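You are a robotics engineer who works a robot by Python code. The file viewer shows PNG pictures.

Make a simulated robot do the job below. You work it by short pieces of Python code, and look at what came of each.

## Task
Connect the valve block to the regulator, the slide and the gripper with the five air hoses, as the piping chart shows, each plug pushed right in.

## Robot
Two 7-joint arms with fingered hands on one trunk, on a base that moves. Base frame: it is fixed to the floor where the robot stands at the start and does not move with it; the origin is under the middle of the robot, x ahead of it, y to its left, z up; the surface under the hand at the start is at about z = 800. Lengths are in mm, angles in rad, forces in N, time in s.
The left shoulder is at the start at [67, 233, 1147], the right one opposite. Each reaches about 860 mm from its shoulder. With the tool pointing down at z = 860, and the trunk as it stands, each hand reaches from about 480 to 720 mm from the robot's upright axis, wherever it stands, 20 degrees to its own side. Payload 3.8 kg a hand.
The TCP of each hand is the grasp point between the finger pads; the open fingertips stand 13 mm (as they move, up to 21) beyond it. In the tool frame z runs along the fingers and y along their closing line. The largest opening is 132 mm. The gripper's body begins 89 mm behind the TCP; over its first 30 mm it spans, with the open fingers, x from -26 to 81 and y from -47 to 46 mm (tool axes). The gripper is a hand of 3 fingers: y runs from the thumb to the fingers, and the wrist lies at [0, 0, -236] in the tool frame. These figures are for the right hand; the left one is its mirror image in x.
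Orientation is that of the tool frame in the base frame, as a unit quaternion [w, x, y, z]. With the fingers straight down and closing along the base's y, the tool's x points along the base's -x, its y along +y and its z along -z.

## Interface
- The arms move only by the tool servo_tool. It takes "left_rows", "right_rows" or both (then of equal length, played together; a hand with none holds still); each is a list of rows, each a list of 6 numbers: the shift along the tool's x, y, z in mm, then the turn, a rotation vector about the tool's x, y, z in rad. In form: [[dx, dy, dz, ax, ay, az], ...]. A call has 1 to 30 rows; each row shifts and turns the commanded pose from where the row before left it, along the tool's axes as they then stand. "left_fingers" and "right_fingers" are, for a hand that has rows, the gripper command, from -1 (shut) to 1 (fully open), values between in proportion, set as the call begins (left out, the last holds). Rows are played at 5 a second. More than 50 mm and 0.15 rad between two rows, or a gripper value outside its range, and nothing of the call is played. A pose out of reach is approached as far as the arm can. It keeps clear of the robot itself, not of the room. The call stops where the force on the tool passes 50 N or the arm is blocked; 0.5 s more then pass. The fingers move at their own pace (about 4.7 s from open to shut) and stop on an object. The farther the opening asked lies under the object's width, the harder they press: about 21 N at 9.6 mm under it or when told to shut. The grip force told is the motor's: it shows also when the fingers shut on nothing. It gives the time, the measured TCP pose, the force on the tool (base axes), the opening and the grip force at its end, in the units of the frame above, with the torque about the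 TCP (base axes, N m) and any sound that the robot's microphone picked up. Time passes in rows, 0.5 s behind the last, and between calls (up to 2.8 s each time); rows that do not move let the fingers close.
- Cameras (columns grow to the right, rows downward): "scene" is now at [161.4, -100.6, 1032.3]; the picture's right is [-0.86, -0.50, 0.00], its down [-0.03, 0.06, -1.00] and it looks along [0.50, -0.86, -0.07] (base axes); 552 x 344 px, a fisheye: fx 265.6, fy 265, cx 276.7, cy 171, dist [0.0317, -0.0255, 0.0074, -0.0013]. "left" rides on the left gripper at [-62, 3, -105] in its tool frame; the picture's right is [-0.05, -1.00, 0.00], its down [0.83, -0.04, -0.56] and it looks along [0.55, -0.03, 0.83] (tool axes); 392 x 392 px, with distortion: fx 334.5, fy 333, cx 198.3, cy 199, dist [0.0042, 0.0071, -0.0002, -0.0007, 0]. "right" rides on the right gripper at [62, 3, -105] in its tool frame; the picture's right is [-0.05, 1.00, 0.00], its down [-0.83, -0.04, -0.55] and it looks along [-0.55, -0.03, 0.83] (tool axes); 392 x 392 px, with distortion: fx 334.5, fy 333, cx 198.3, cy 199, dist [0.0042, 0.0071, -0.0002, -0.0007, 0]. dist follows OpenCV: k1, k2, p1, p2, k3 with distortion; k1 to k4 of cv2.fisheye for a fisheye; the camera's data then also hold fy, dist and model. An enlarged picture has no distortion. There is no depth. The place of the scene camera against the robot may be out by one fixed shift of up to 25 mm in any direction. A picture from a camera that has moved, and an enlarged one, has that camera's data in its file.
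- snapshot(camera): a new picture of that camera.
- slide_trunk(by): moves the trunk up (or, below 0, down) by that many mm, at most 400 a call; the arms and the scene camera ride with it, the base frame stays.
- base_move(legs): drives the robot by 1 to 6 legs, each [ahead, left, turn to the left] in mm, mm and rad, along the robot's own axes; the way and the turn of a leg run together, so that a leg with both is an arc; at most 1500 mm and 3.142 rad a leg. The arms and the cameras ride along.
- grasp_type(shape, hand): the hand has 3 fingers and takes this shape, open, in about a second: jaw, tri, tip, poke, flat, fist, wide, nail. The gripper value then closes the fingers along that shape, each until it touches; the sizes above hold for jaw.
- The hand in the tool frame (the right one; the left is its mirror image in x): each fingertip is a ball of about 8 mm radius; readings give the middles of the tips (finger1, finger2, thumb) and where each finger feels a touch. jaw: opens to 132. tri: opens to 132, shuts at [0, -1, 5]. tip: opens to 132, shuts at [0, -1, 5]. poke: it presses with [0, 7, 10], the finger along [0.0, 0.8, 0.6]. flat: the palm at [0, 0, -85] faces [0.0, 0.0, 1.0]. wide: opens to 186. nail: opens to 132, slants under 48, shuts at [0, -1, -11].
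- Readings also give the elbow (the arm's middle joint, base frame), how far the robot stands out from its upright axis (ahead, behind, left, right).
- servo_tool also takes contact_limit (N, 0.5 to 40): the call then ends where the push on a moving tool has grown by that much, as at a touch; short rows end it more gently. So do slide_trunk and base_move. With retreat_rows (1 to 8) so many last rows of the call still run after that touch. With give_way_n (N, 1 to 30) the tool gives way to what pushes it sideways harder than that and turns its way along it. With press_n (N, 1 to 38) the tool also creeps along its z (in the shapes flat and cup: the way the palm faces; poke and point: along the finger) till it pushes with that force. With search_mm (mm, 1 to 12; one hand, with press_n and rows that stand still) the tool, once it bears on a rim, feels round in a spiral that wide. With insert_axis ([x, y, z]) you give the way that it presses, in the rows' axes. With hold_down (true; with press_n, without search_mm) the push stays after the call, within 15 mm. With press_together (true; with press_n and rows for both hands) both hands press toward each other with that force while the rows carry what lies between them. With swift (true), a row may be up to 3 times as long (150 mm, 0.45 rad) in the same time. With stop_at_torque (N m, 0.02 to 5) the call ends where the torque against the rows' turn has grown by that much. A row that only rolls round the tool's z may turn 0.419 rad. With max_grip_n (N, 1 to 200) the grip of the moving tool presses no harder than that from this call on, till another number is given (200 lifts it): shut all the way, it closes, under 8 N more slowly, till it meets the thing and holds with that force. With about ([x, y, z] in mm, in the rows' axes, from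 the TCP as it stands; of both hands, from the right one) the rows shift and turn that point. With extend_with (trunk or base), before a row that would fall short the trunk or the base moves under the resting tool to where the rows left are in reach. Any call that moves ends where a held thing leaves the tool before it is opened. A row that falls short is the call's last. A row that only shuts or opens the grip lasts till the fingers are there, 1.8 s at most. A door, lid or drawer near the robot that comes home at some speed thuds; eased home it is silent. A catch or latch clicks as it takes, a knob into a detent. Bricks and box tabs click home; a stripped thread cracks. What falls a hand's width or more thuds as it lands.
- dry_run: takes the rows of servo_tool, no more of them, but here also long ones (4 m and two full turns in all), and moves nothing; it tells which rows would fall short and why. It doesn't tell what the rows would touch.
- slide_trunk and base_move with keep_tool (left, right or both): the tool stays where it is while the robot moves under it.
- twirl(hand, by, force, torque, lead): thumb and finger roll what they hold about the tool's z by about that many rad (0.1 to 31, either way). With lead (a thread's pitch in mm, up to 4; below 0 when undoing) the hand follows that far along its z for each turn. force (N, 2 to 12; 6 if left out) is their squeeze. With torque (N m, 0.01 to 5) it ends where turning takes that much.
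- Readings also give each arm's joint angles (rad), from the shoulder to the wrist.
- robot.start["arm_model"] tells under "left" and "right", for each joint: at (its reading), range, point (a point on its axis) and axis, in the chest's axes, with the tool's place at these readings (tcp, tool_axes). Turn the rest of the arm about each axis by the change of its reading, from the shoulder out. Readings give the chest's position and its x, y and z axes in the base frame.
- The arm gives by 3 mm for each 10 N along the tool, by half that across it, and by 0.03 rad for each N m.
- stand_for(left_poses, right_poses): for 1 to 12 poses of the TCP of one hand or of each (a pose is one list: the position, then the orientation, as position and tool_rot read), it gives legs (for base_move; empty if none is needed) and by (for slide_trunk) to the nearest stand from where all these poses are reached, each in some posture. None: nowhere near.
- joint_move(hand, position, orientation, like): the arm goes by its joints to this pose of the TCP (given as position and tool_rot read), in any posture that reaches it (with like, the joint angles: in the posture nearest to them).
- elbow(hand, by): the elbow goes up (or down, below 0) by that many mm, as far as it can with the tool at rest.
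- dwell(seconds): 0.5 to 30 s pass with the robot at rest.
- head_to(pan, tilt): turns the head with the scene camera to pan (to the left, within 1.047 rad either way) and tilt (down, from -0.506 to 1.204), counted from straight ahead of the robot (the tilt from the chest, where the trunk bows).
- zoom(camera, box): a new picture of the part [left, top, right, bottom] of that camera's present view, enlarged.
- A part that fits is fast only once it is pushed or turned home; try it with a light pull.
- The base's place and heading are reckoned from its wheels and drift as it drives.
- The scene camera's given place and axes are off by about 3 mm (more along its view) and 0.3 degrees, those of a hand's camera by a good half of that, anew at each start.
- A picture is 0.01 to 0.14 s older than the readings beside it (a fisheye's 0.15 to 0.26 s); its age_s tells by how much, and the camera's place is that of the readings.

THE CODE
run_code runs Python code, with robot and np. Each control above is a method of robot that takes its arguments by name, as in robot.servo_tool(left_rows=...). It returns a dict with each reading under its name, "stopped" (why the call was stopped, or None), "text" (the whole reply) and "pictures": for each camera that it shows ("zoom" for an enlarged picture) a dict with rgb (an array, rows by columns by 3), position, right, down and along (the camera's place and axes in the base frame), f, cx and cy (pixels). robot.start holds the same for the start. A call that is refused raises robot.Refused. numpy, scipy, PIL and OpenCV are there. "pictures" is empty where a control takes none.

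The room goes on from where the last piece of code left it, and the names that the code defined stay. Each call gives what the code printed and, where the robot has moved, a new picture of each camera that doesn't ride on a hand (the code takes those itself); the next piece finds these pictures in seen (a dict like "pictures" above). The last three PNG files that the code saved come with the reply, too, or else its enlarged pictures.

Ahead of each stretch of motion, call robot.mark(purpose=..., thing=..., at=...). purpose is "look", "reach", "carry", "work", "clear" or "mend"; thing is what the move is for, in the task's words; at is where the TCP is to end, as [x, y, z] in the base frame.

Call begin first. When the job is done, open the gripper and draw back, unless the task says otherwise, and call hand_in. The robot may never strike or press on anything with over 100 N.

Request:
begin()

```text
The code runs in /workdir/runs/start0.
clock: 0.0
left_position: [436.8, -43.6, 1099.4]
left_tool_rot: [0.0, -0.001, 1.0, 0.0]
left_wrist_force: [-0.3, 0.8, 0.8]
left_moment: [-0.02, -0.01, 0.0]
left_gripper_width: 131.7
left_gripper_force: 0.0
left_shape: jaw
left_fingertips: [[-11.7, 73.9, 5.1], [12.1, 73.8, 6.2], [0.2, -75.1, 3.9]]
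left_joint angles: [2.248, 0.606, -1.222, 1.475, -1.203, 1.756, -0.152]
left_elbow: [364.8, 240.6, 1272.1]
right_position: [310.8, -391.8, 1144.9]
right_tool_rot: [0.002, 0.001, 1.0, -0.001]
right_wrist_force: [1.0, -0.6, 0.4]
right_moment: [-0.01, 0.01, 0.0]
right_gripper_width: 131.6
right_gripper_force: 0.0
right_shape: jaw
right_fingertips: [[12.1, 74.5, 5.6], [-12.2, 74.3, 4.7], [0.3, -75.2, 4.1]]
right_joint angles: [0.984, 2.29, -0.246, 1.986, -0.812, 1.703, 2.012]
right_elbow: [37.2, -497.0, 1321.7]
trunk travel left (down, up): [-426.0, 55.0]
robot x, y, heading: [2.7, -0.9, -0.002]
stands out: [525.0, 280.0, 313.0, 576.0]
chest position: [22.6, -0.2, 1129.9]
chest axes: [[0.941, 0.0, -0.3384], [0.0, 1.0, 0.0], [0.3384, 0.0, 0.941]]
head pan, tilt: [-1.044, 0.066]
at 0 s; pictures: scene
```

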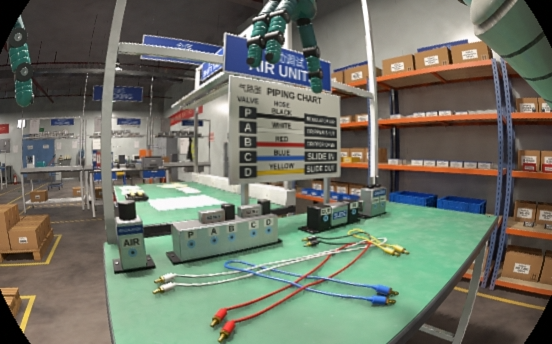

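```python
from PIL import Image
import cv2
def sv(p,name):
    Image.fromarray(p['rgb']).save(name)
print(robot.start.keys())
for k,v in robot.start['pictures']['scene'].items():
    if k!='rgb': print(k,v)
z=robot.zoom(camera='scene',box=[220,70,350,190]); p=z['pictures']['zoom']; print(p['rgb'].shape,{k:v for k,v in p.items() if k!='rgb'}); sv(p,'a.png')
z=robot.zoom(camera='scene',box=[100,170,300,300]); sv(z['pictures']['zoom'],'b.png')
z=robot.zoom(camera='scene',box=[270,170,420,270]); sv(z['pictures']['zoom'],'c.png')
print(robot.start['arm_model'])
```

```text
dict_keys(['stopped', 'text', 'clock', 'left_position', 'left_tool_rot', 'left_wrist_force', 'left_moment', 'left_gripper_width', 'left_gripper_force', 'left_shape', 'left_fingertips', 'left_joint angles', 'left_elbow', 'right_position', 'right_tool_rot', 'right_wrist_force', 'right_moment', 'right_gripper_width', 'right_gripper_force', 'right_shape', 'right_fingertips', 'right_joint angles', 'right_elbow', 'trunk travel left (down, up)', 'robot x, y, heading', 'stands out', 'chest position', 'chest axes', 'head pan, tilt', 'pictures', 'arm_model'])
position [ 161.4 -100.6 1032.3]
right [-0.8645 -0.5026  0.    ]
down [-0.0331  0.057  -0.9978]
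along [ 0.5015 -0.8627 -0.0659]
f 265.6
cx 276.7
cy 171.0
fy 265.0
dist [ 0.0317 -0.0255  0.0074 -0.0013]
model fisheye
age_s 0.247
(552, 552, 3) {'position': array([ 161.4, -100.6, 1032.3]), 'right': array([-0.8645, -0.5026,  0.    ]), 'down': array([-0.0331,  0.057 , -0.9978]), 'along': array([ 0.5015, -0.8627, -0.0659]), 'f': 1055.3, 'cx': 239.4, 'cy': 452.9, 'age_s': 0.247}
{'left': {'at': [2.24816, 0.60633, -1.22103, 1.47411, -1.20271, 1.75528, -0.15149], 'range': [[-1.15192, 2.96706], [-0.40143, 2.56563], [-2.56563, 2.56563], [0.03491, 2.51327], [-2.86234, 2.86234], [-2.00713, 2.00713], [-3.00197, 3.00197]], 'point': [[20.0, 173.9, 0.0], [35.9, 233.1, 31.7], [107.8, 243.9, 95.5], [275.6, 239.8, 249.2], [304.9, 153.4, 289.4], [320.6, -43.3, 334.5], [339.2, -43.3, 282.8]], 'axis': [[0.0, -0.9553, -0.2955], [-0.6268, -0.2303, 0.7444], [-0.743, -0.1115, -0.66], [0.6693, -0.1149, -0.734], [-0.0777, 0.9718, -0.2229], [0.9302, 0.151, 0.3344], [-0.3383, 0.0001, 0.941]], 'slides': [False, False, False, False, False, False, False], 'tcp': [400.5, -43.3, 112.1], 'tool_axes': [[-0.941, -0.0001, -0.3383], [0.0, 1.0, -0.0001], [0.3383, -0.0001, -0.941]]}, 'right': {'at': [0.98454, 2.28935, -0.24679, 1.98653, -0.81088, 1.70396, 2.01236], 'range': [[-1.15192, 2.96706], [-0.40143, 2.56563], [-2.56563, 2.56563], [0.03491, 2.51327], [-2.86234, 2.86234], [-2.00713, 2.00713], [-3.00197, 3.00197]], 'point': [[20.0, -173.9, 0.0], [37.0, -240.2, 8.7], [4.2, -318.2, 55.6], [-50.8, -497.0, 185.2], [24.6, -477.2, 247.4], [186.0, -391.4, 334.2], [204.7, -391.4, 282.5]], 'axis': [[0.0, -0.9553, 0.2955], [-0.5532, -0.2462, -0.7958], [-0.3386, -0.8064, 0.4848], [-0.6029, 0.5816, 0.5461], [0.7976, 0.4238, 0.4292], [-0.4022, 0.904, -0.1452], [0.3396, 0.0, -0.9406]], 'slides': [False, False, False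, False, False, False, False], 'tcp': [266.3, -391.4, 111.9], 'tool_axes': [[-0.9406, -0.0003, -0.3396], [-0.0002, 1.0, -0.0001], [0.3396, 0.0, -0.9406]]}}
at 0 s; pictures: a.png, b.png, c.png
```

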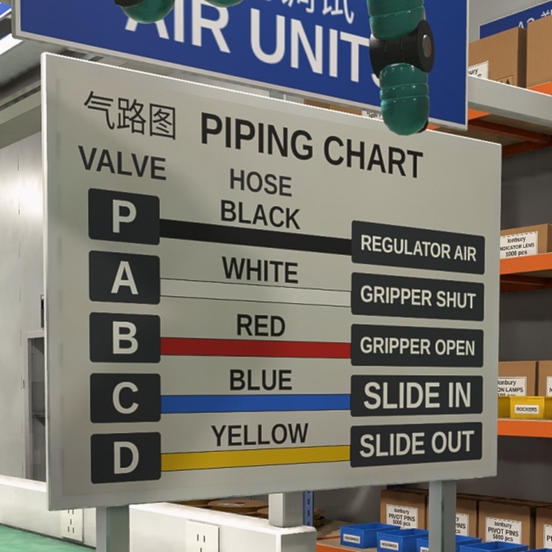

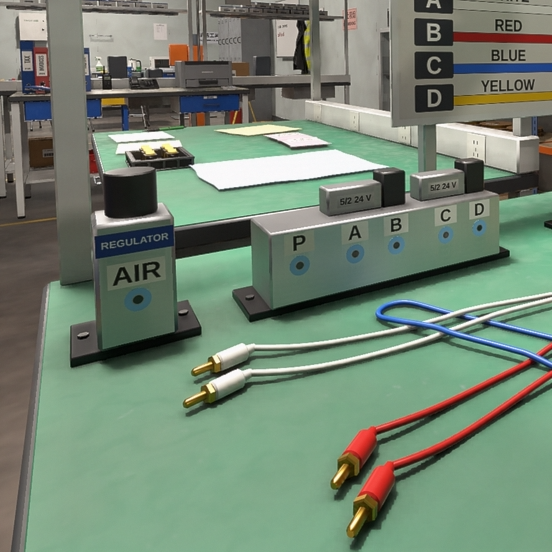

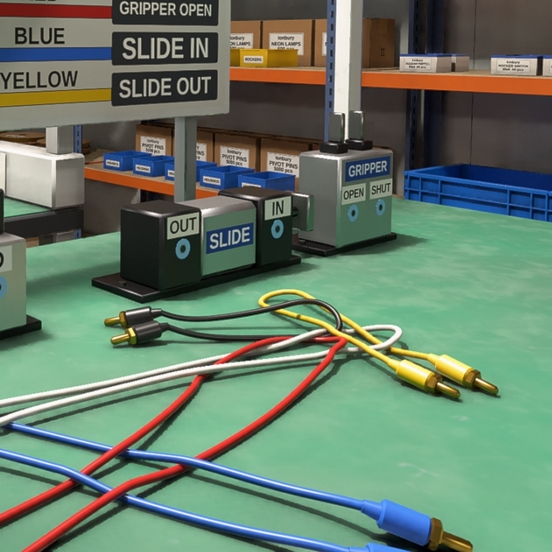

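```python
from scipy.spatial.transform import Rotation as Rot
def ray(p,u,v):
    f=p['f'];fy=p.get('fy',f)
    K=np.array([[f,0,p['cx']],[0,fy,p['cy']],[0,0,1.]])
    pt=np.array([[[u,v]]],float)
    if 'dist' in p and p.get('model')=='fisheye':
        x,y=cv2.fisheye.undistortPoints(pt,K,np.array(p['dist'],float))[0,0]
    elif 'dist' in p and p['dist'] is not None:
        x,y=cv2.undistortPoints(pt,K,np.array(p['dist'],float))[0,0]
    else: x,y=(u-p['cx'])/f,(v-p['cy'])/fy
    d=x*np.array(p['right'])+y*np.array(p['down'])+np.array(p['along'])
    return np.array(p['position'],float),d/np.linalg.norm(d)
def onz(p,u,v,z):
    o,d=ray(p,u,v); return o+d*(z-o[2])/d[2]
def proj(p,X):
    X=np.atleast_2d(np.array(X,float))-np.array(p['position'])
    Pc=np.stack([X@np.array(p['right']),X@np.array(p['down']),X@np.array(p['along'])],1)
    f=p['f'];fy=p.get('fy',f)
    K=np.array([[f,0,p['cx']],[0,fy,p['cy']],[0,0,1.]])
    if 'dist' in p and p.get('model')=='fisheye':
        return cv2.fisheye.projectPoints(Pc[None],np.zeros(3),np.zeros(3),K,np.array(p['dist'],float))[0][0]
    d=np.array(p['dist'],float) if p.get('dist') is not None else np.zeros(5)
    return cv2.projectPoints(Pc,np.zeros(3),np.zeros(3),K,d)[0][:,0]
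def tri(rays):
    A=np.zeros((3,3));b=np.zeros(3)
    for o,d in rays:
        M=np.eye(3)-np.outer(d,d);A+=M;b+=M@o
    X=np.linalg.solve(A,b)
    return X,[round(float(np.linalg.norm(np.cross(X-o,d))),2) for o,d in rays]
np.set_printoptions(precision=3,suppress=True,linewidth=150)
S0=robot.snapshot(camera='scene')['pictures']['scene']
for n,uv in dict(tl=(104,244),bl=(113,343),fr=(500,216),br=(390,343),reg1=(114,274),reg2=(155,267),v1=(173,264),v2=(282,243),sl1=(312,234),sl2=(360,223),g=(372,218),white=(160,285),red=(222,328),blue=(385,296),yel=(398,250),blk=(310,241)).items():
    print(n,onz(S0,*uv,800))
Image.fromarray(S0['rgb']).resize((1656,1032),Image.LANCZOS).save('a.png')
```

```text
tl [ 846.765 -369.449  800.   ]
bl [ 454.867 -196.087  800.   ]
fr [ -212.125 -1229.739   800.   ]
br [ 165.698 -389.411  800.   ]
reg1 [ 651.262 -303.483  800.   ]
reg2 [ 621.13  -387.515  800.   ]
v1 [ 605.315 -424.494  800.   ]
v2 [ 482.608 -680.635  800.   ]
sl1 [ 444.361 -791.021  800.   ]
sl2 [ 343.349 -973.456  800.   ]
g [  317.197 -1060.735   800.   ]
white [ 546.203 -345.743  800.   ]
red [ 375.296 -321.826  800.   ]
blue [ 192.899 -511.425  800.   ]
yel [ 193.985 -747.583  800.   ]
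blk [ 424.561 -730.103  800.   ]
at 0 s; pictures: a.png
```

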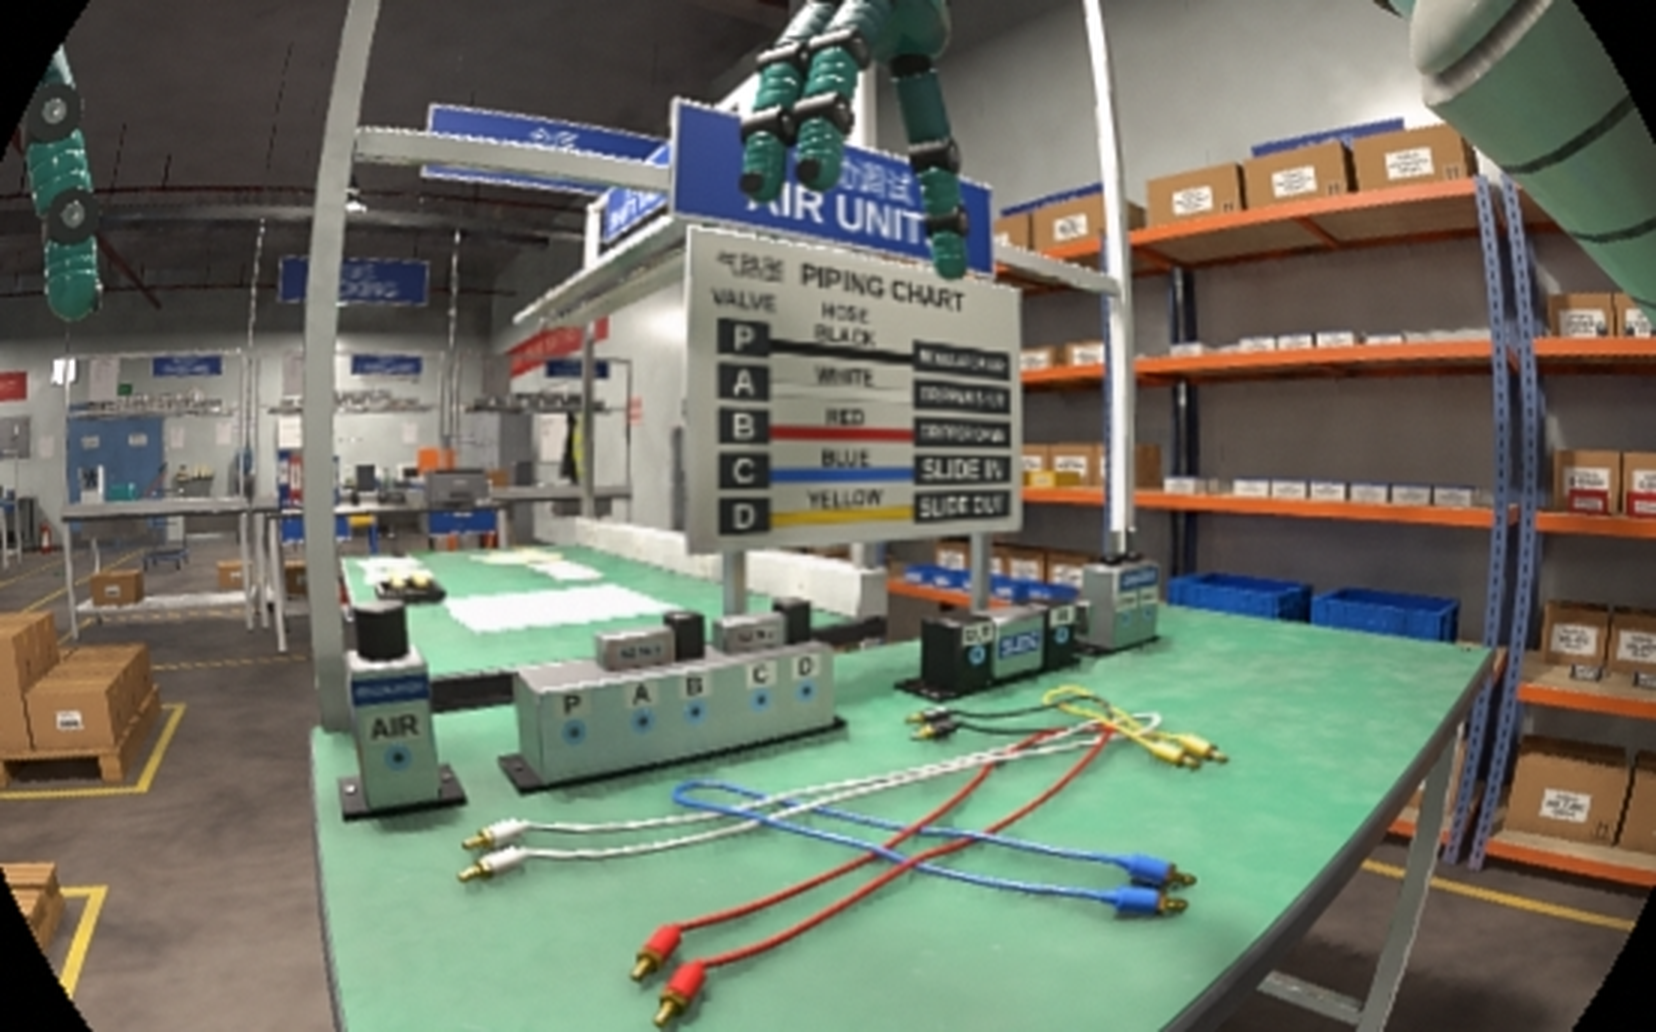

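```python
R0=robot.snapshot(camera='right')['pictures']['right']
L0=robot.snapshot(camera='left')['pictures']['left']
def big(p,name,s=2): 
    im=Image.fromarray(p['rgb']); im.resize((int(im.width*s),int(im.height*s)),Image.LANCZOS).save(name)
big(R0,'a.png');big(L0,'b.png')
print({k:v for k,v in R0.items() if k!='rgb'})
```

```text
{'position': array([ 249.8, -388. , 1250.5]), 'right': array([ 0.051,  0.999, -0.001]), 'down': array([ 0.83 , -0.042,  0.557]), 'along': array([ 0.556, -0.029, -0.831]), 'f': 334.5, 'cx': 198.3, 'cy': 199.0, 'fy': 333.0, 'dist': array([ 0.004,  0.007, -0.   , -0.001,  0.   ]), 'model': 'radial', 'age_s': 0.113}
at 0 s; pictures: a.png, b.png
```

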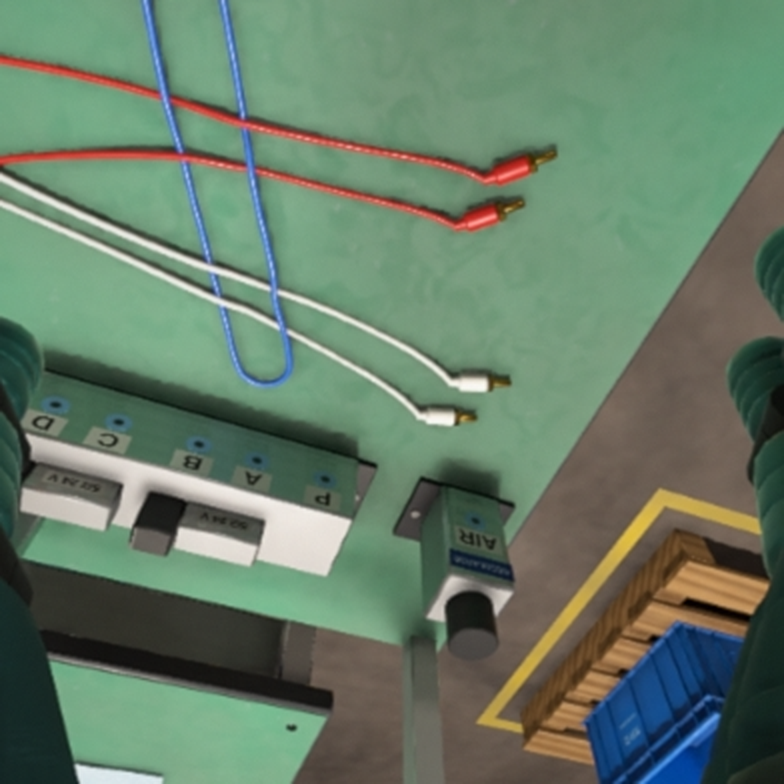

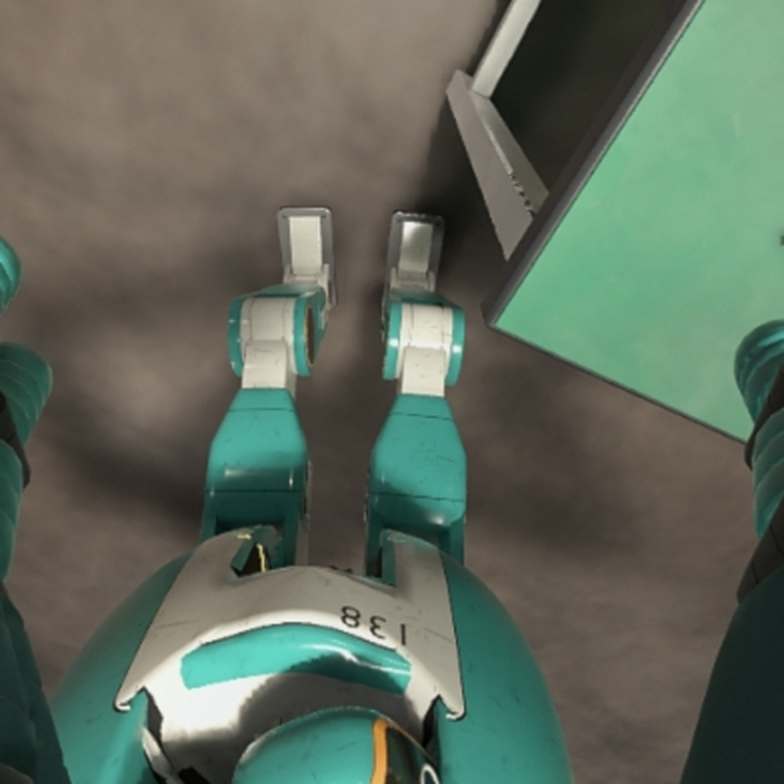

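```python
def zm(cam,box,name=None):
    p=robot.zoom(camera=cam,box=[int(round(b)) for b in box])['pictures']['zoom']
    if name: big(p,name,1 if p['rgb'].shape[0]>500 else 2)
    return p
Za=zm('right',[220,60,290,130],'a.png')
Zb=zm('right',[60,35,160,135],'b.png')
Zc=zm('scene',[200,300,244,344],'c.png')
print(Za['rgb'].shape,Za['f'])
```

```text
(392, 392, 3) 1868.9
at 0 s; pictures: a.png, b.png, c.png
```

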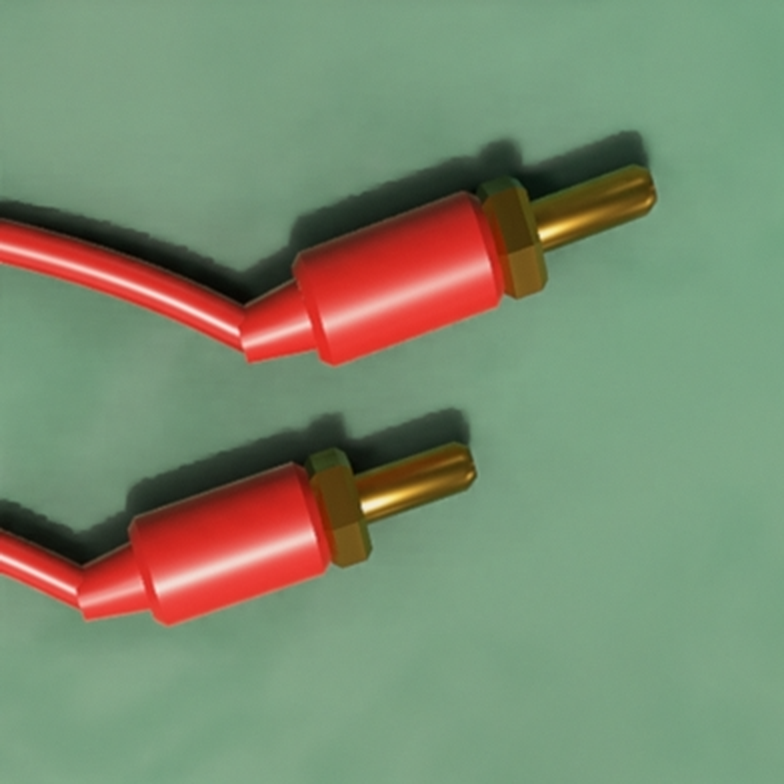

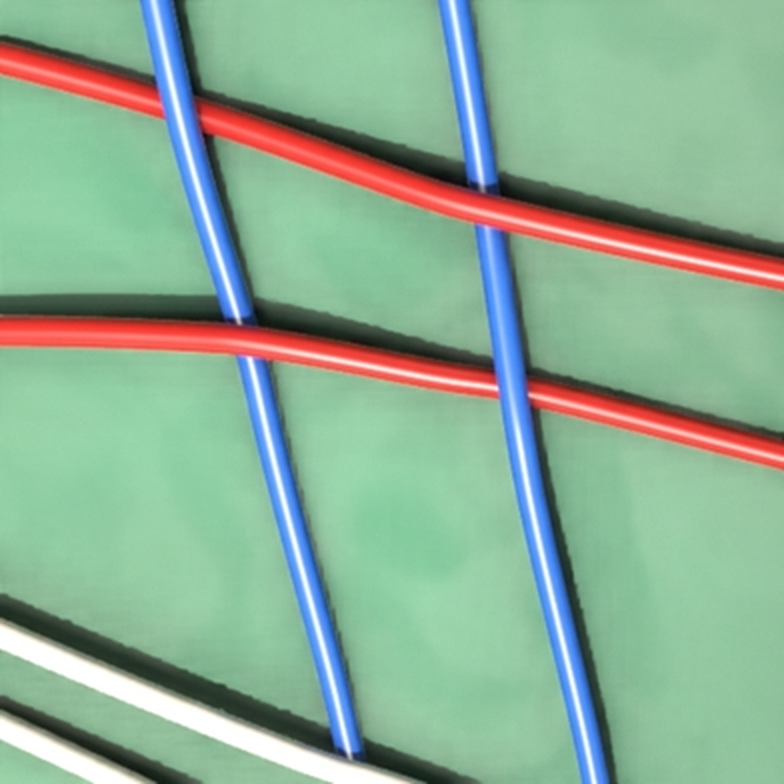

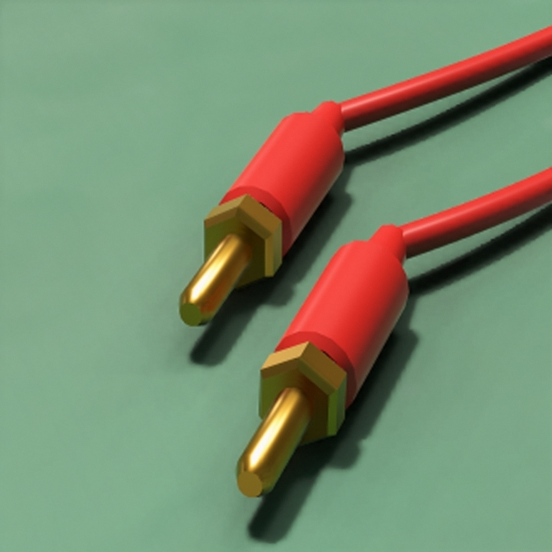

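```python
for a,c in [((655,187),(250,484)),((474,464),(192,314)),((243,335),(390,238)),((80,594),(329,114))]:
    print(tri([ray(Za,a[0]/2-.25,a[1]/2-.25),ray(Zc,*c)]))
Zd=zm('right',[5,150,195,340],'a.png')
Ze=zm('scene',[168,180,284,296],'b.png')
Zf=zm('scene',[295,205,415,275],'c.png')
```

```text
(array([ 359.647, -292.787,  803.896]), [4.37, 4.37])
(array([ 390.715, -312.001,  803.41 ]), [4.69, 4.69])
(array([ 374.511, -339.516,  803.667]), [3.96, 3.96])
(array([ 405.041, -358.866,  802.941]), [4.09, 4.09])
at 0 s; pictures: a.png, b.png, c.png
```

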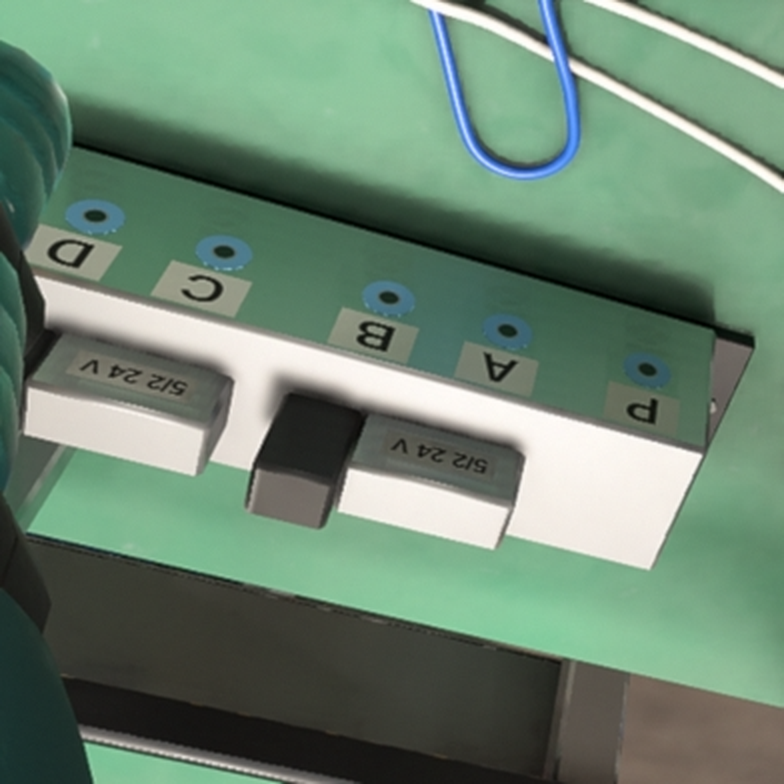

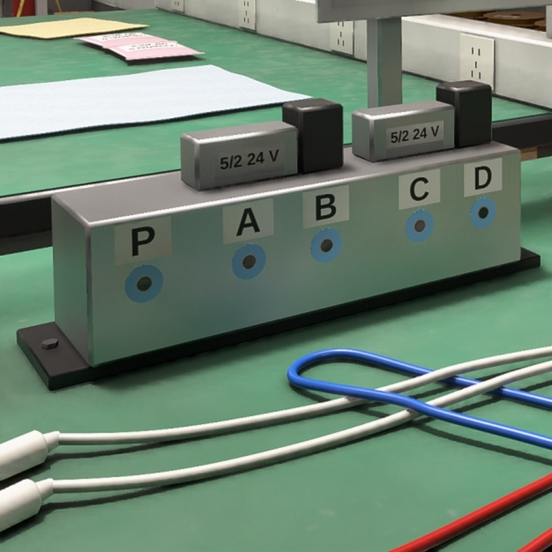

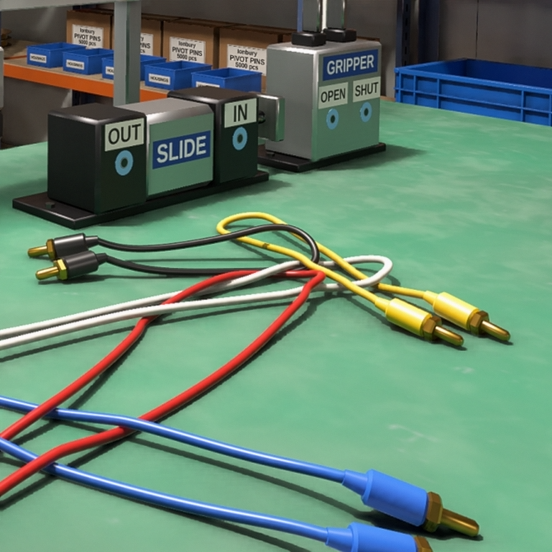

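```python
st=robot.start
def Rq(q): return Rot.from_quat([q[1],q[2],q[3],q[0]]).as_matrix()
def qR(R):
    q=Rot.from_matrix(R).as_quat(); return [float(q[3]),float(q[0]),float(q[1]),float(q[2])]
tipsR=np.array(st['right_position'])+np.array(st['right_fingertips'])@Rq(st['right_tool_rot']).T
tipsL=np.array(st['left_position'])+np.array(st['left_fingertips'])@Rq(st['left_tool_rot']).T
print(proj(S0,tipsR),proj(S0,tipsL))
Zg=zm('scene',[235,10,335,110]); Zh=zm('scene',[0,65,50,115])
def draw(p,pts,name,s=1,r=None):
    im=cv2.resize(p['rgb'],None,fx=s,fy=s,interpolation=cv2.INTER_CUBIC).copy()
    for X in np.atleast_2d(pts):
        uv=proj(p,X)[0]; rr=3 if r is None else r*p['f']*s/((np.array(X)-p['position'])@p['along'])
        if abs(uv).max()<5000 and rr>0: cv2.circle(im,(int(((uv[0]+.5)*s-.5)*16),int(((uv[1]+.5)*s-.5)*16)),int(rr*16),(255,0,255),1,cv2.LINE_AA,4)
    Image.fromarray(im).save(name)
draw(Zg,tipsR,'a.png',1,8);draw(Zh,tipsL,'b.png',1,8)
pd=[(647,369),(507,330),(388,297),(224,251),(95,215)];pe=[(143.5,283.5),(248.5,262),(326.5,246),(419.5,226),(483.5,212.5)]
for a,c in zip(pd,pe): print(tri([ray(Zd,a[0]/2-.25,a[1]/2-.25),ray(Ze,*c)]))
```

```text
[[266.803  48.306]
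 [247.428  52.266]
 [313.486  82.036]] [[-108.141   92.83 ]
 [-114.927   88.351]
 [  16.975   88.138]]
(array([ 594.447, -466.651,  839.23 ]), [5.55, 5.55])
(array([ 573.216, -518.063,  838.245]), [5.42, 5.42])
(array([ 555.656, -560.41 ,  837.525]), [5.4, 5.4])
(array([ 531.971, -616.348,  837.125]), [5.12, 5.12])
(array([ 514.066, -658.854,  836.706]), [5.03, 5.03])
at 0 s; pictures: a.png, b.png
```

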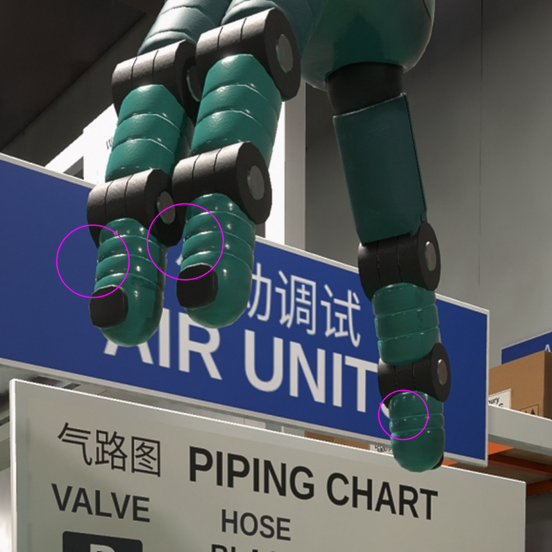

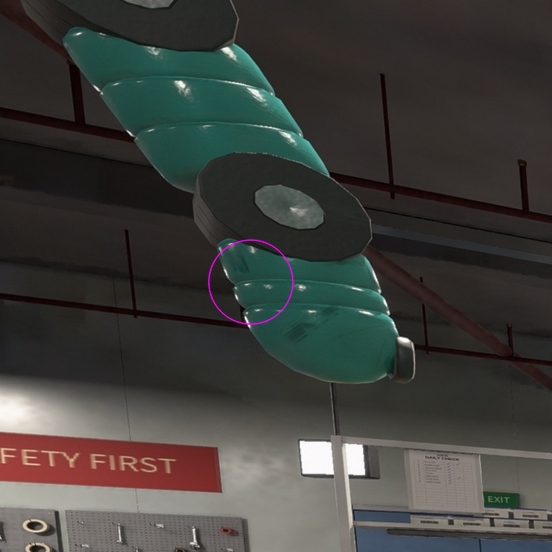

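```python
from scipy.optimize import least_squares
obs=[(ray(Zg,218,294),tipsR[0]),(ray(Zg,129,311),tipsR[1]),(ray(Zg,419,446),tipsR[2]),(ray(Zh,322,332),tipsL[2])]
pairs=[(ray(Zd,a[0]/2-.25,a[1]/2-.25),ray(Ze,*c)) for a,c in zip(pd,pe)]+[(ray(Za,a[0]/2-.25,a[1]/2-.25),ray(Zc,*c)) for a,c in [((655,187),(250,484)),((474,464),(192,314)),((243,335),(390,238)),((80,594),(329,114))]]
def res(s):
    r=[]
    for (o,d),X in obs: r+=list(np.cross(X-o-s,d))
    for (o1,d1),(o2,d2) in pairs:
        n=np.cross(d1,d2);n/=np.linalg.norm(n); r.append(0.5*n@(o2+s-o1))
    return r
so=least_squares(res,np.zeros(3));print(so.x,so.fun)
SH=so.x
for (r1,(o,d)) in pairs: print(tri([r1,(o+SH,d)]))
S0c=dict(S0);S0c['position']=S0['position']+SH
```

```text
[3.622 7.533 8.71 ] [ 0.257  0.15  -0.007  0.419  0.005 -0.656  0.035  0.229  0.806 -0.165 -0.842  0.427  0.155  0.256  0.457  0.481  0.644 -0.237 -0.08  -0.55  -0.585]
(array([ 595.718, -463.203,  844.703]), [0.16, 0.16])
(array([ 574.01 , -514.22 ,  844.256]), [0.26, 0.26])
(array([ 556.052, -556.07 ,  844.015]), [0.46, 0.46])
(array([ 531.848, -611.084,  844.3  ]), [0.48, 0.48])
(array([ 513.599, -652.709,  844.4  ]), [0.64, 0.64])
(array([ 363.072, -290.999,  806.888]), [0.24, 0.24])
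(array([ 393.964, -310.044,  806.915]), [0.08, 0.08])
(array([ 377.583, -337.753,  807.5  ]), [0.55, 0.55])
(array([ 407.905, -356.859,  807.184]), [0.59, 0.59])
at 0 s; pictures: none, as the robot has not moved
```

```python
def fix(p):
    q=dict(p); q['position']=np.array(p['position'])+SH; return q
H0=-0.409
nB=np.array([np.cos(H0),np.sin(H0),0]);tB=np.array([-np.sin(H0),np.cos(H0),0]);zB=np.array([0,0,1.])
def toB(X): X=np.array(X); return np.array([X@nB,X@tB,X@zB]).T
def frB(a,b,z): return a*nB+b*tB+z*zB
def ortho(pics,a0,a1,b0,b1,s,z=803):
    # top-down: up = +a, left = +b
    A,B=np.meshgrid(np.arange(a1,a0,-1/s),np.arange(b1,b0,-1/s),indexing='ij')
    X=A[...,None]*nB+B[...,None]*tB+z*zB
    out=np.zeros(A.shape+(3,),np.uint8)
    for p in pics:
        uv=proj(p,X.reshape(-1,3)).reshape(A.shape+(2,)).astype(np.float32)
        h,w=p['rgb'].shape[:2]
        m=(uv[...,0]>=0)&(uv[...,0]<=w-1)&(uv[...,1]>=0)&(uv[...,1]<=h-1)&((X-p['position'])@p['along']>0)
        im=cv2.remap(p['rgb'],uv[...,0],uv[...,1],cv2.INTER_CUBIC); out[m]=im[m]
    for a in range(int(np.ceil(a0/100))*100,int(a1)+1,100):
        for b in range(int(np.ceil(b0/100))*100,int(b1)+1,100):
            c=(int((b1-b)*s),int((a1-a)*s)); cv2.drawMarker(out,c,(255,255,255),0,7,1); cv2.putText(out,f'{a},{b}',(c[0]+3,c[1]-3),0,.35,(255,255,255),1,cv2.LINE_AA)
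    return out
tiles=[]
for y in (190,252):
    for x in (100,180,260,340):
        tiles.append(fix(zm('scene',[x,y,x+92,y+92])))
Image.fromarray(ortho([S0c]+tiles,280,800,-950,50,1.5)).save('a.png')
Zi=zm('scene',[335,220,395,260],'b.png')
Zj=zm('scene',[215,245,275,285],'c.png')
print(toB(onz(L0,490/2,325/2,800)),toB(onz(L0,470/2,80/2,0)),onz(L0,305/2,210/2,0))
```

```text
[312.621  10.438 800.   ] [369.458 -24.611   0.   ] [ 98.116 105.924   0.   ]
at 0 s; pictures: a.png, b.png, c.png
```

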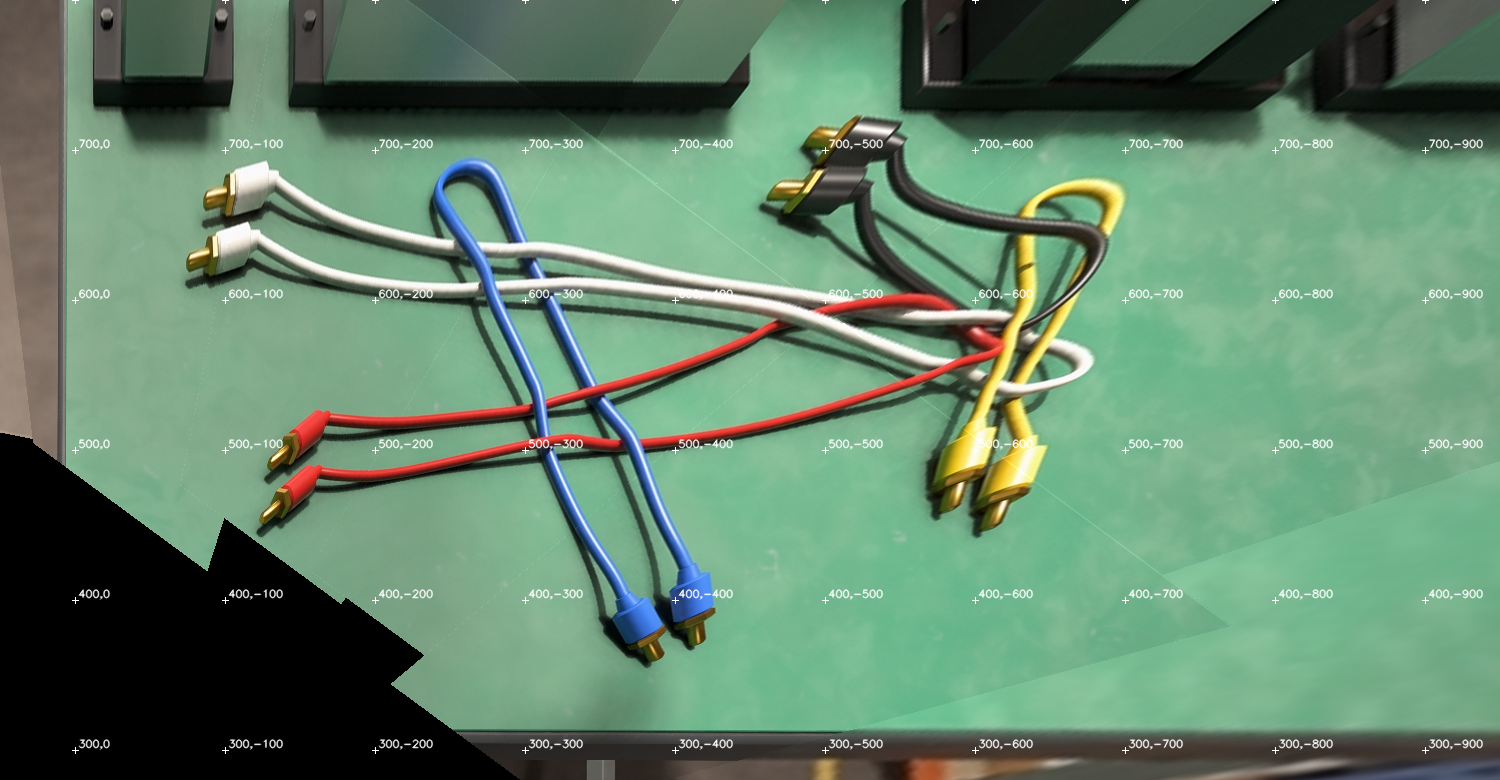

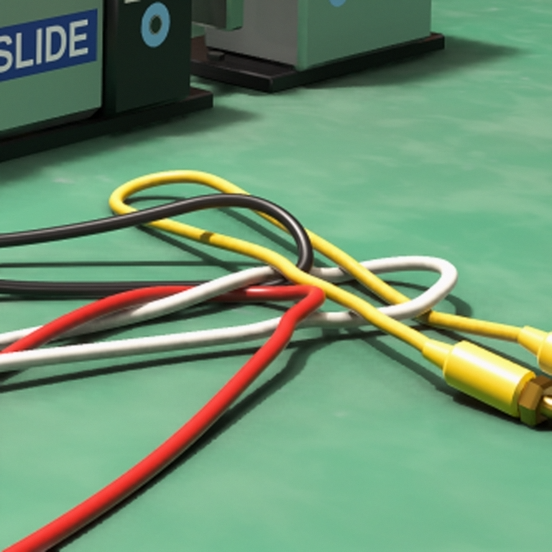

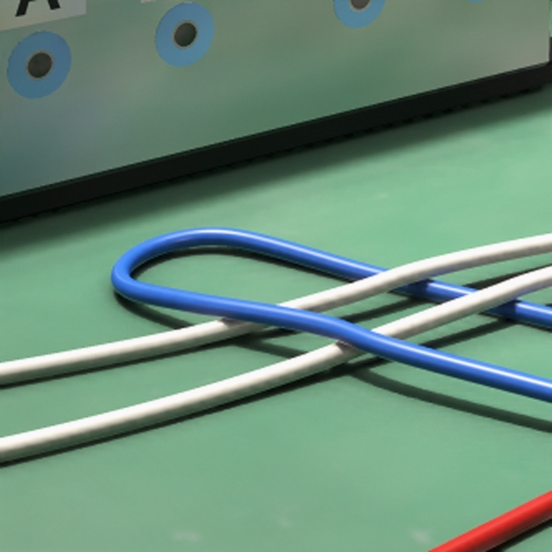

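```python
def ona(p,u,v,a):
    o,d=ray(p,u,v); return o+d*(a-o@nB)/(d@nB)
Zfc=fix(Zf)
for n,uv in dict(OUT=(124,163),IN=(239.5,138.5),OPEN=(333,118.5),SHUT=(366,112)).items(): print(n,toB(ona(Zfc,*uv,731)),toB(onz(Zfc,*uv,844.5)))
print('AIR',toB(ona(R0,475/2,521/2,731)))
print('chart legs',toB(onz(S0c,735/3,660/3,800)),[toB(ona(S0c,u/3,v/3,860)) for u,v in [(690,550),(1020,530),(690,230)]])
print('back edge',toB(onz(R0,200/2,600/2,800)))
AM=st['arm_model']
def fk(hand,q,full=False):
    m=AM[hand]; R=np.eye(3); p=np.zeros(3); pts=[];axs=[]
    for i in range(7):
        ax=np.array(m['axis'][i]);ax/=np.linalg.norm(ax);pt=np.array(m['point'][i])
        pts.append(R@pt+p);axs.append(R@ax)
        Ri=cv2.Rodrigues(ax*(q[i]-m['at'][i]))[0]
        p=p+R@(pt-Ri@pt);R=R@Ri
    T=R@np.array(m['tcp'])+p; Rt=R@np.array(m['tool_axes']).T
    return (T,Rt,np.array(pts),np.array(axs)) if full else (T,Rt)
Cp=np.array(st['chest position']);Ca=np.array(st['chest axes']).T
for h in('left','right'):
    T,Rt=fk(h,st[h+'_joint angles']);print(Cp+Ca@T,Ca@Rt)
def toolR(hand,head,tilt,cam='tip',roll=0.):
    # head: plug heading in base frame; tilt: fingers lean toward the plug's tip
    f=np.array([np.cos(head),np.sin(head),0]); z=np.sin(tilt)*f-np.cos(tilt)*zB; c=np.cos(tilt)*f+np.sin(tilt)*zB
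    if cam!='tip': c=-c
    x=c if hand=='right' else -c
    return cv2.Rodrigues(f*roll)[0]@np.stack([x,np.cross(z,x),z],1)
def ik(hand,T,Rt,q0,it=80):
    rg=np.array(AM[hand]['range']);q=np.array(q0,float);mid=rg.mean(1);hw=(rg[:,1]-rg[:,0])/2
    for k in range(it):
        t,R,pts,axs=fk(hand,q,True)
        e=np.r_[(T-t)/300,cv2.Rodrigues(Rt@R.T)[0].ravel()]
        J=np.vstack([np.cross(axs,t-pts).T/300,axs.T])
        Ji=J.T@np.linalg.inv(J@J.T+1e-3*np.eye(6))
        g=-((q-mid)/hw)**5*0.3*(k<it-10)
        dq=Ji@e+(np.eye(7)-Ji@J)@g
        dq*=min(1,0.4/(abs(dq).max()+1e-9));q=np.clip(q+dq,rg[:,0],rg[:,1])
    return q,np.linalg.norm(e),(hw-abs(q-mid)).min(),pts[3]
def test(hand,stand,pos,head,tilt,cam):
    X=np.array([pos[0]-stand[0],pos[1]-stand[1],pos[2]]);R=toolR(hand,np.radians(head),np.radians(tilt),cam)
    best=None
    for j7 in(-2,0,2):
        q0=[1.5,1.0,-1.0,1.3,-1.0,1.2,j7]
        q,e,m,el=ik(hand,Ca.T@(X-Cp),Ca.T@R,q0)
        if best is None or (e>0.003,-m if e<0.003 else e)<(best[1]>0.003,-best[2] if best[1]<.003 else best[1]): best=(q,e,m,Cp+Ca@el)
    return best
for tilt in (0,25):
  for hand,cam in(('left','tip'),('right','tip'),('right','rear')):
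    print(tilt,hand,cam)
    for n,pos,hd in[('y1',(487,-592,812),160),('b1',(385,-375,812),207),('k1',(705,-520,812),100),('r',(470,-145,812),131),('AIR',(713,-55,850),0),('D',(713,-395,850),0),('OUT',(713,-600,850),0),('SHUT',(713,-930,850),0)]:
        q,e,m,el=test(hand,(140,-450),pos,hd,tilt,cam);print('  ',n,q.round(2),round(e,3),round(m,2),el.round())
```

```text
OUT [ 731.    -607.     843.547] [ 728.381 -604.165  844.5  ]
IN [ 731.    -748.474  843.529] [ 728.333 -744.892  844.5  ]
OPEN [ 731.    -886.815  843.669] [ 728.716 -883.165  844.5  ]
SHUT [ 731.    -942.023  843.18 ] [ 727.38  -935.869  844.5  ]
AIR [731.    -57.248 845.21 ]
chart legs [1012.071 -483.645  800.   ] [array([ 860.   , -351.283,  957.4  ]), array([ 860.   , -822.282,  951.61 ]), array([ 860.   , -349.532, 1262.348])]
back edge [ 968.859 -251.179  800.   ]
[ 437.246  -43.234 1099.358] [[-1.     0.001 -0.   ]
 [ 0.001  1.     0.002]
 [ 0.     0.002 -1.   ]]
[ 311.443 -391.814 1145.357] [[-1.     0.     0.003]
 [-0.     1.    -0.001]
 [-0.003 -0.001 -1.   ]]
0 left tip
   y1 [ 2.09  0.2  -1.72  1.59 -1.44  1.13  3.  ] 0.0 0.01 [ 373.  129. 1172.]
   b1 [ 1.88  0.76 -1.74  2.49 -1.89  1.24 -2.07] 0.0 0.02 [ 380.  320. 1153.]
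   k1 [ 1.89  0.23 -1.56  0.84 -1.43  1.33  1.17] 0.0 0.64 [ 381.  157. 1115.]
   r [ 1.13  1.62 -1.1   2.38 -1.77  1.25  1.81] 0.0 0.13 [ 177.  541. 1149.]
   AIR [ 1.65  1.27 -1.46  1.28 -1.41  1.33 -1.21] 0.0 0.68 [ 291.  470. 1153.]
   D [ 1.9   0.64 -1.57  1.24 -1.42  1.33 -0.58] 0.0 0.68 [ 389.  281. 1153.]
   OUT [ 1.98 -0.   -1.52  0.52 -1.39  1.42 -0.66] 0.05 0.4 [ 318.   31. 1111.]
   SHUT [ 2.05 -0.4  -1.42  0.03 -1.42  1.41 -0.56] 0.884 0.0 [ 311.   22. 1117.]
0 right tip
   y1 [ 1.83  1.08 -1.72  2.3  -1.76  1.17 -2.73] 0.0 0.21 [ 336. -416. 1169.]
   b1 [ 2.1   0.29 -1.73  2.07 -1.64  1.11 -2.97] 0.0 0.03 [ 380. -156. 1183.]
   k1 [ 1.81  0.66 -1.54  1.29 -1.5   1.3  -2.31] 0.0 0.69 [ 386. -296. 1126.]
   r [ 2.06 -0.4  -1.52  0.64 -1.42  1.35 -2.4 ] 0.013 0.0 [ 268.   18. 1109.]
   AIR [ 2.04 -0.4  -1.45  0.08 -1.38  1.43 -0.63] 0.63 0.0 [ 313.  -24. 1116.]
   D [ 1.95  0.3  -1.56  0.89 -1.38  1.37 -0.59] 0.0 0.64 [ 386. -172. 1140.]
   OUT [ 1.84  0.87 -1.55  1.39 -1.45  1.32 -0.68] 0.0 0.68 [ 368. -357. 1156.]
   SHUT [ 1.59  1.31 -1.43  1.07 -1.37  1.35 -1.47] 0.0 0.66 [ 280. -481. 1147.]
0 right rear
   y1 [ 1.68  1.09 -1.55  2.3  -1.79  1.29  0.39] 0.0 0.21 [ 329. -427. 1136.]
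   b1 [ 2.    0.3  -1.65  2.07 -1.69  1.22  0.16] 0.0 0.45 [ 385. -167. 1154.]
   k1 [ 1.82  0.66 -1.57  1.29 -1.49  1.28  0.83] 0.0 0.72 [ 386. -295. 1130.]
   r [ 2.07 -0.4  -1.55  0.64 -1.39  1.34  0.74] 0.013 0.0 [ 268.   19. 1111.]
   AIR [ 2.01 -0.22 -1.45  0.43 -1.44  1.4   2.7 ] 0.629 0.18 [ 269.   17. 1108.]
   D [ 2.    0.3  -1.68  0.89 -1.27  1.32  2.54] 0.0 0.47 [ 385. -168. 1153.]
   OUT [ 1.88  0.87 -1.62  1.39 -1.4   1.28  2.45] 0.0 0.55 [ 369. -353. 1166.]
   SHUT [ 1.6   1.31 -1.45  1.07 -1.36  1.34  1.67] 0.0 0.67 [ 281. -480. 1149.]
25 left tip
   y1 [ 2.08  0.03 -1.84  1.05 -0.83  1.37  2.45] 0.0 0.43 [ 355.   83. 1148.]
   b1 [ 1.47  0.98 -1.37  2.29 -1.51  1.23 -2.68] 0.0 0.22 [ 330.  416. 1072.]
   k1 [ 1.92 -0.27 -1.6   0.03 -1.6   1.71  0.86] 0.135 0.0 [ 341.   66. 1097.]
   r [ 1.71  1.3  -1.71  2.16 -1.57  1.52  1.93] 0.0 0.36 [ 287.  473. 1162.]
   AIR [ 1.34  1.52 -1.2   1.76 -1.83  0.93 -0.87] 0.0 0.76 [ 216.  524. 1147.]
   D [ 1.88  0.77 -1.62  1.72 -1.99  1.18 -0.07] 0.0 0.79 [ 379.  323. 1159.]
   OUT [ 2.02  0.14 -1.65  1.07 -1.8   1.19 -0.11] 0.0 0.55 [ 371.  118. 1147.]
   SHUT [ 2.08 -0.23 -1.66  0.56 -1.7   1.16 -0.08] 0.802 0.17 [ 268.  -18. 1106.]
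25 right tip
   y1 [ 2.07  1.02 -2.1   1.96 -0.96  0.93  2.84] 0.0 0.17 [ 345. -385. 1218.]
   b1 [ 2.33  0.13 -2.02  1.67 -0.69  0.97  2.52] 0.0 0.48 [ 348.  -96. 1232.]
   k1 [ 1.51  0.79 -1.15  1.29 -1.4   1.23 -2.59] 0.0 0.41 [ 357. -362. 1062.]
   r [ 1.83 -0.13 -1.38  0.94 -1.37  1.15 -2.51] 0.0 0.27 [ 331.  -59. 1073.]
   AIR [ 2.04 -0.4  -1.54  0.03 -1.76  1.22 -0.43] 0.658 0.0 [ 308.  -19. 1118.]
   D [ 1.98  0.45 -1.66  1.45 -1.89  1.18 -0.02] 0.0 0.83 [ 391. -216. 1161.]
   OUT [ 1.76  1.03 -1.53  1.85 -2.04  1.16 -0.21] 0.0 0.66 [ 344. -406. 1149.]
   SHUT [ 1.23  1.59 -1.13  1.58 -1.64  0.86 -1.19] 0.0 0.94 [ 192. -536. 1150.]
25 right rear
   y1 [ 1.6   1.1  -1.48  1.97 -1.27  1.29 -0.11] 0.0 0.55 [ 323. -435. 1119.]
   b1 [ 1.95  0.24 -1.65  1.68 -1.17  1.33 -0.33] 0.0 0.65 [ 382. -156. 1131.]
   k1 [ 1.62  0.82 -1.36  1.29 -1.25  1.11  0.52] 0.0 0.9 [ 363. -361. 1092.]
   r [ 1.88 -0.12 -1.46  0.94 -1.26  1.09  0.62] 0.0 0.28 [ 333.  -57. 1087.]
   AIR [ 2.01 -0.4  -1.42  0.12 -1.95  1.2   2.76] 0.608 0.0 [ 311.  -23. 1107.]
   D [ 1.59  0.37 -1.1   1.44 -2.32  1.57  2.89] 0.0 0.11 [ 377. -228. 1043.]
   OUT [ 1.32  0.89 -0.91  1.84 -2.25  1.52  2.7 ] 0.0 0.31 [ 324. -407. 1033.]
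   SHUT [ 1.22  1.59 -1.12  1.58 -1.64  0.86  1.95] 0.0 0.94 [ 192. -536. 1150.]
at 0 s; pictures: none, as the robot has not moved
```

```python
S=dict(st)
def upd(r):
    for k,v in r.items():
        if k not in('pictures','text'): S[k]=v
    if r.get('stopped'): print('STOPPED',r['stopped'])
    return r
def leg_to(a,b,h=H0):
    x,y,th=S['robot x, y, heading']; P=frB(a,b,0)[:2]-np.array([x,y]); d=h-th
    P=np.array([[np.cos(th),np.sin(th)],[-np.sin(th),np.cos(th)]])@P
    if abs(d)>1e-4: P=np.linalg.solve(np.array([[np.sin(d)/d,-(1-np.cos(d))/d],[(1-np.cos(d))/d,np.sin(d)/d]]),P)
    return [float(P[0]),float(P[1]),float(d)]
lg=leg_to(140,-470);print(lg)
robot.mark(purpose='reach',thing='air hoses',at=list(frB(577,-513,1099)))
r=upd(robot.base_move(legs=[lg]));print(r['text'])
r=upd(robot.head_to(pan=0,tilt=0.5));print(r['text'])
```

```text
[39.570625565720555, -491.6516982730579, -0.407]
clock: 5.2
left_position: [329.8, -698.5, 1099.0]
left_tool_rot: [0.0, 0.197, 0.98, 0.0]
left_wrist_force: [0.2, -0.4, 0.0]
left_moment: [0.04, -0.01, -0.01]
left_gripper_width: 131.7
left_gripper_force: 0.2
left_shape: jaw
left_fingertips: [[-11.7, 73.9, 5.1], [12.1, 73.8, 6.2], [0.2, -75.1, 3.9]]
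left_joint angles: [2.248, 0.606, -1.222, 1.475, -1.203, 1.756, -0.152]
left_elbow: [374.8, -408.5, 1271.7]
right_position: [78.0, -970.9, 1144.8]
right_tool_rot: [0.001, 0.198, 0.98, 0.0]
right_wrist_force: [0.3, 0.2, 0.2]
right_moment: [0.0, -0.02, 0.02]
right_gripper_width: 131.6
right_gripper_force: 0.2
right_shape: jaw
right_fingertips: [[12.1, 74.5, 5.6], [-12.2, 74.3, 4.7], [0.3, -75.2, 4.1]]
right_joint angles: [0.984, 2.29, -0.246, 1.986, -0.812, 1.703, 2.012]
right_elbow: [-216.0, -962.5, 1319.9]
trunk travel left (down, up): [-426.0, 55.0]
robot x, y, heading: [-57.9, -487.8, -0.395]
stands out: [525.0, 280.0, 312.0, 576.0]
chest position: [-36.3, -497.5, 1130.3]
chest axes: [[0.8674, -0.3649, -0.3384], [0.3878, 0.9217, 0.0001], [0.3119, -0.1314, 0.941]]
head pan, tilt: [-1.044, 0.066]
clock: 6.9
left_position: [329.8, -698.5, 1099.0]
left_tool_rot: [0.0, 0.197, 0.98, 0.0]
left_wrist_force: [0.4, 0.1, 0.0]
left_moment: [0.0, -0.02, -0.02]
left_gripper_width: 131.7
left_gripper_force: 0.0
left_shape: jaw
left_fingertips: [[-11.7, 73.9, 5.1], [12.1, 73.8, 6.2], [0.2, -75.1, 3.9]]
left_joint angles: [2.248, 0.606, -1.222, 1.475, -1.203, 1.756, -0.152]
left_elbow: [374.8, -408.5, 1271.7]
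right_position: [78.0, -970.8, 1144.9]
right_tool_rot: [0.001, 0.198, 0.98, 0.0]
right_wrist_force: [-0.6, -0.5, -0.3]
right_moment: [-0.01, -0.01, 0.01]
right_gripper_width: 131.6
right_gripper_force: 0.0
right_shape: jaw
right_fingertips: [[12.1, 74.5, 5.6], [-12.2, 74.3, 4.7], [0.3, -75.2, 4.1]]
right_joint angles: [0.984, 2.29, -0.246, 1.986, -0.812, 1.703, 2.012]
right_elbow: [-216.0, -962.5, 1319.9]
trunk travel left (down, up): [-426.0, 55.0]
robot x, y, heading: [-57.9, -487.9, -0.395]
stands out: [525.0, 280.0, 313.0, 576.0]
chest position: [-36.2, -497.4, 1130.4]
chest axes: [[0.8673, -0.365, -0.3384], [0.3879, 0.9217, 0.0], [0.3119, -0.1312, 0.941]]
head pan, tilt: [0.0, 0.499]
at 7 s; pictures: scene
```

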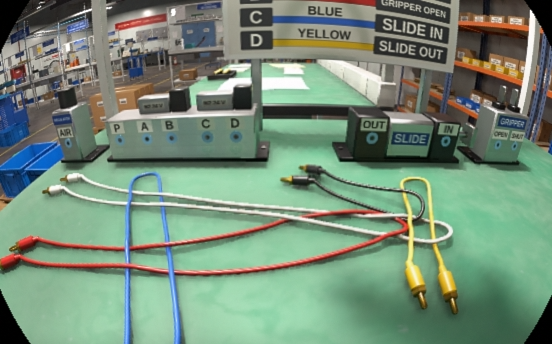

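```python
S1=robot.snapshot(camera='scene')['pictures']['scene']
R1=robot.snapshot(camera='right')['pictures']['right']
L1=robot.snapshot(camera='left')['pictures']['left']
Image.fromarray(cv2.resize(np.hstack([L1['rgb'],R1['rgb']]),None,fx=2,fy=2,interpolation=cv2.INTER_CUBIC)).save('a.png')
Zk=zm('scene',[375,180,455,260]);big(Zk,'b.png',1.6)
Zl=zm('scene',[285,165,385,265]);big(Zl,'c.png',1.6)
```

```text
at 7 s; pictures: a.png, b.png, c.png
```

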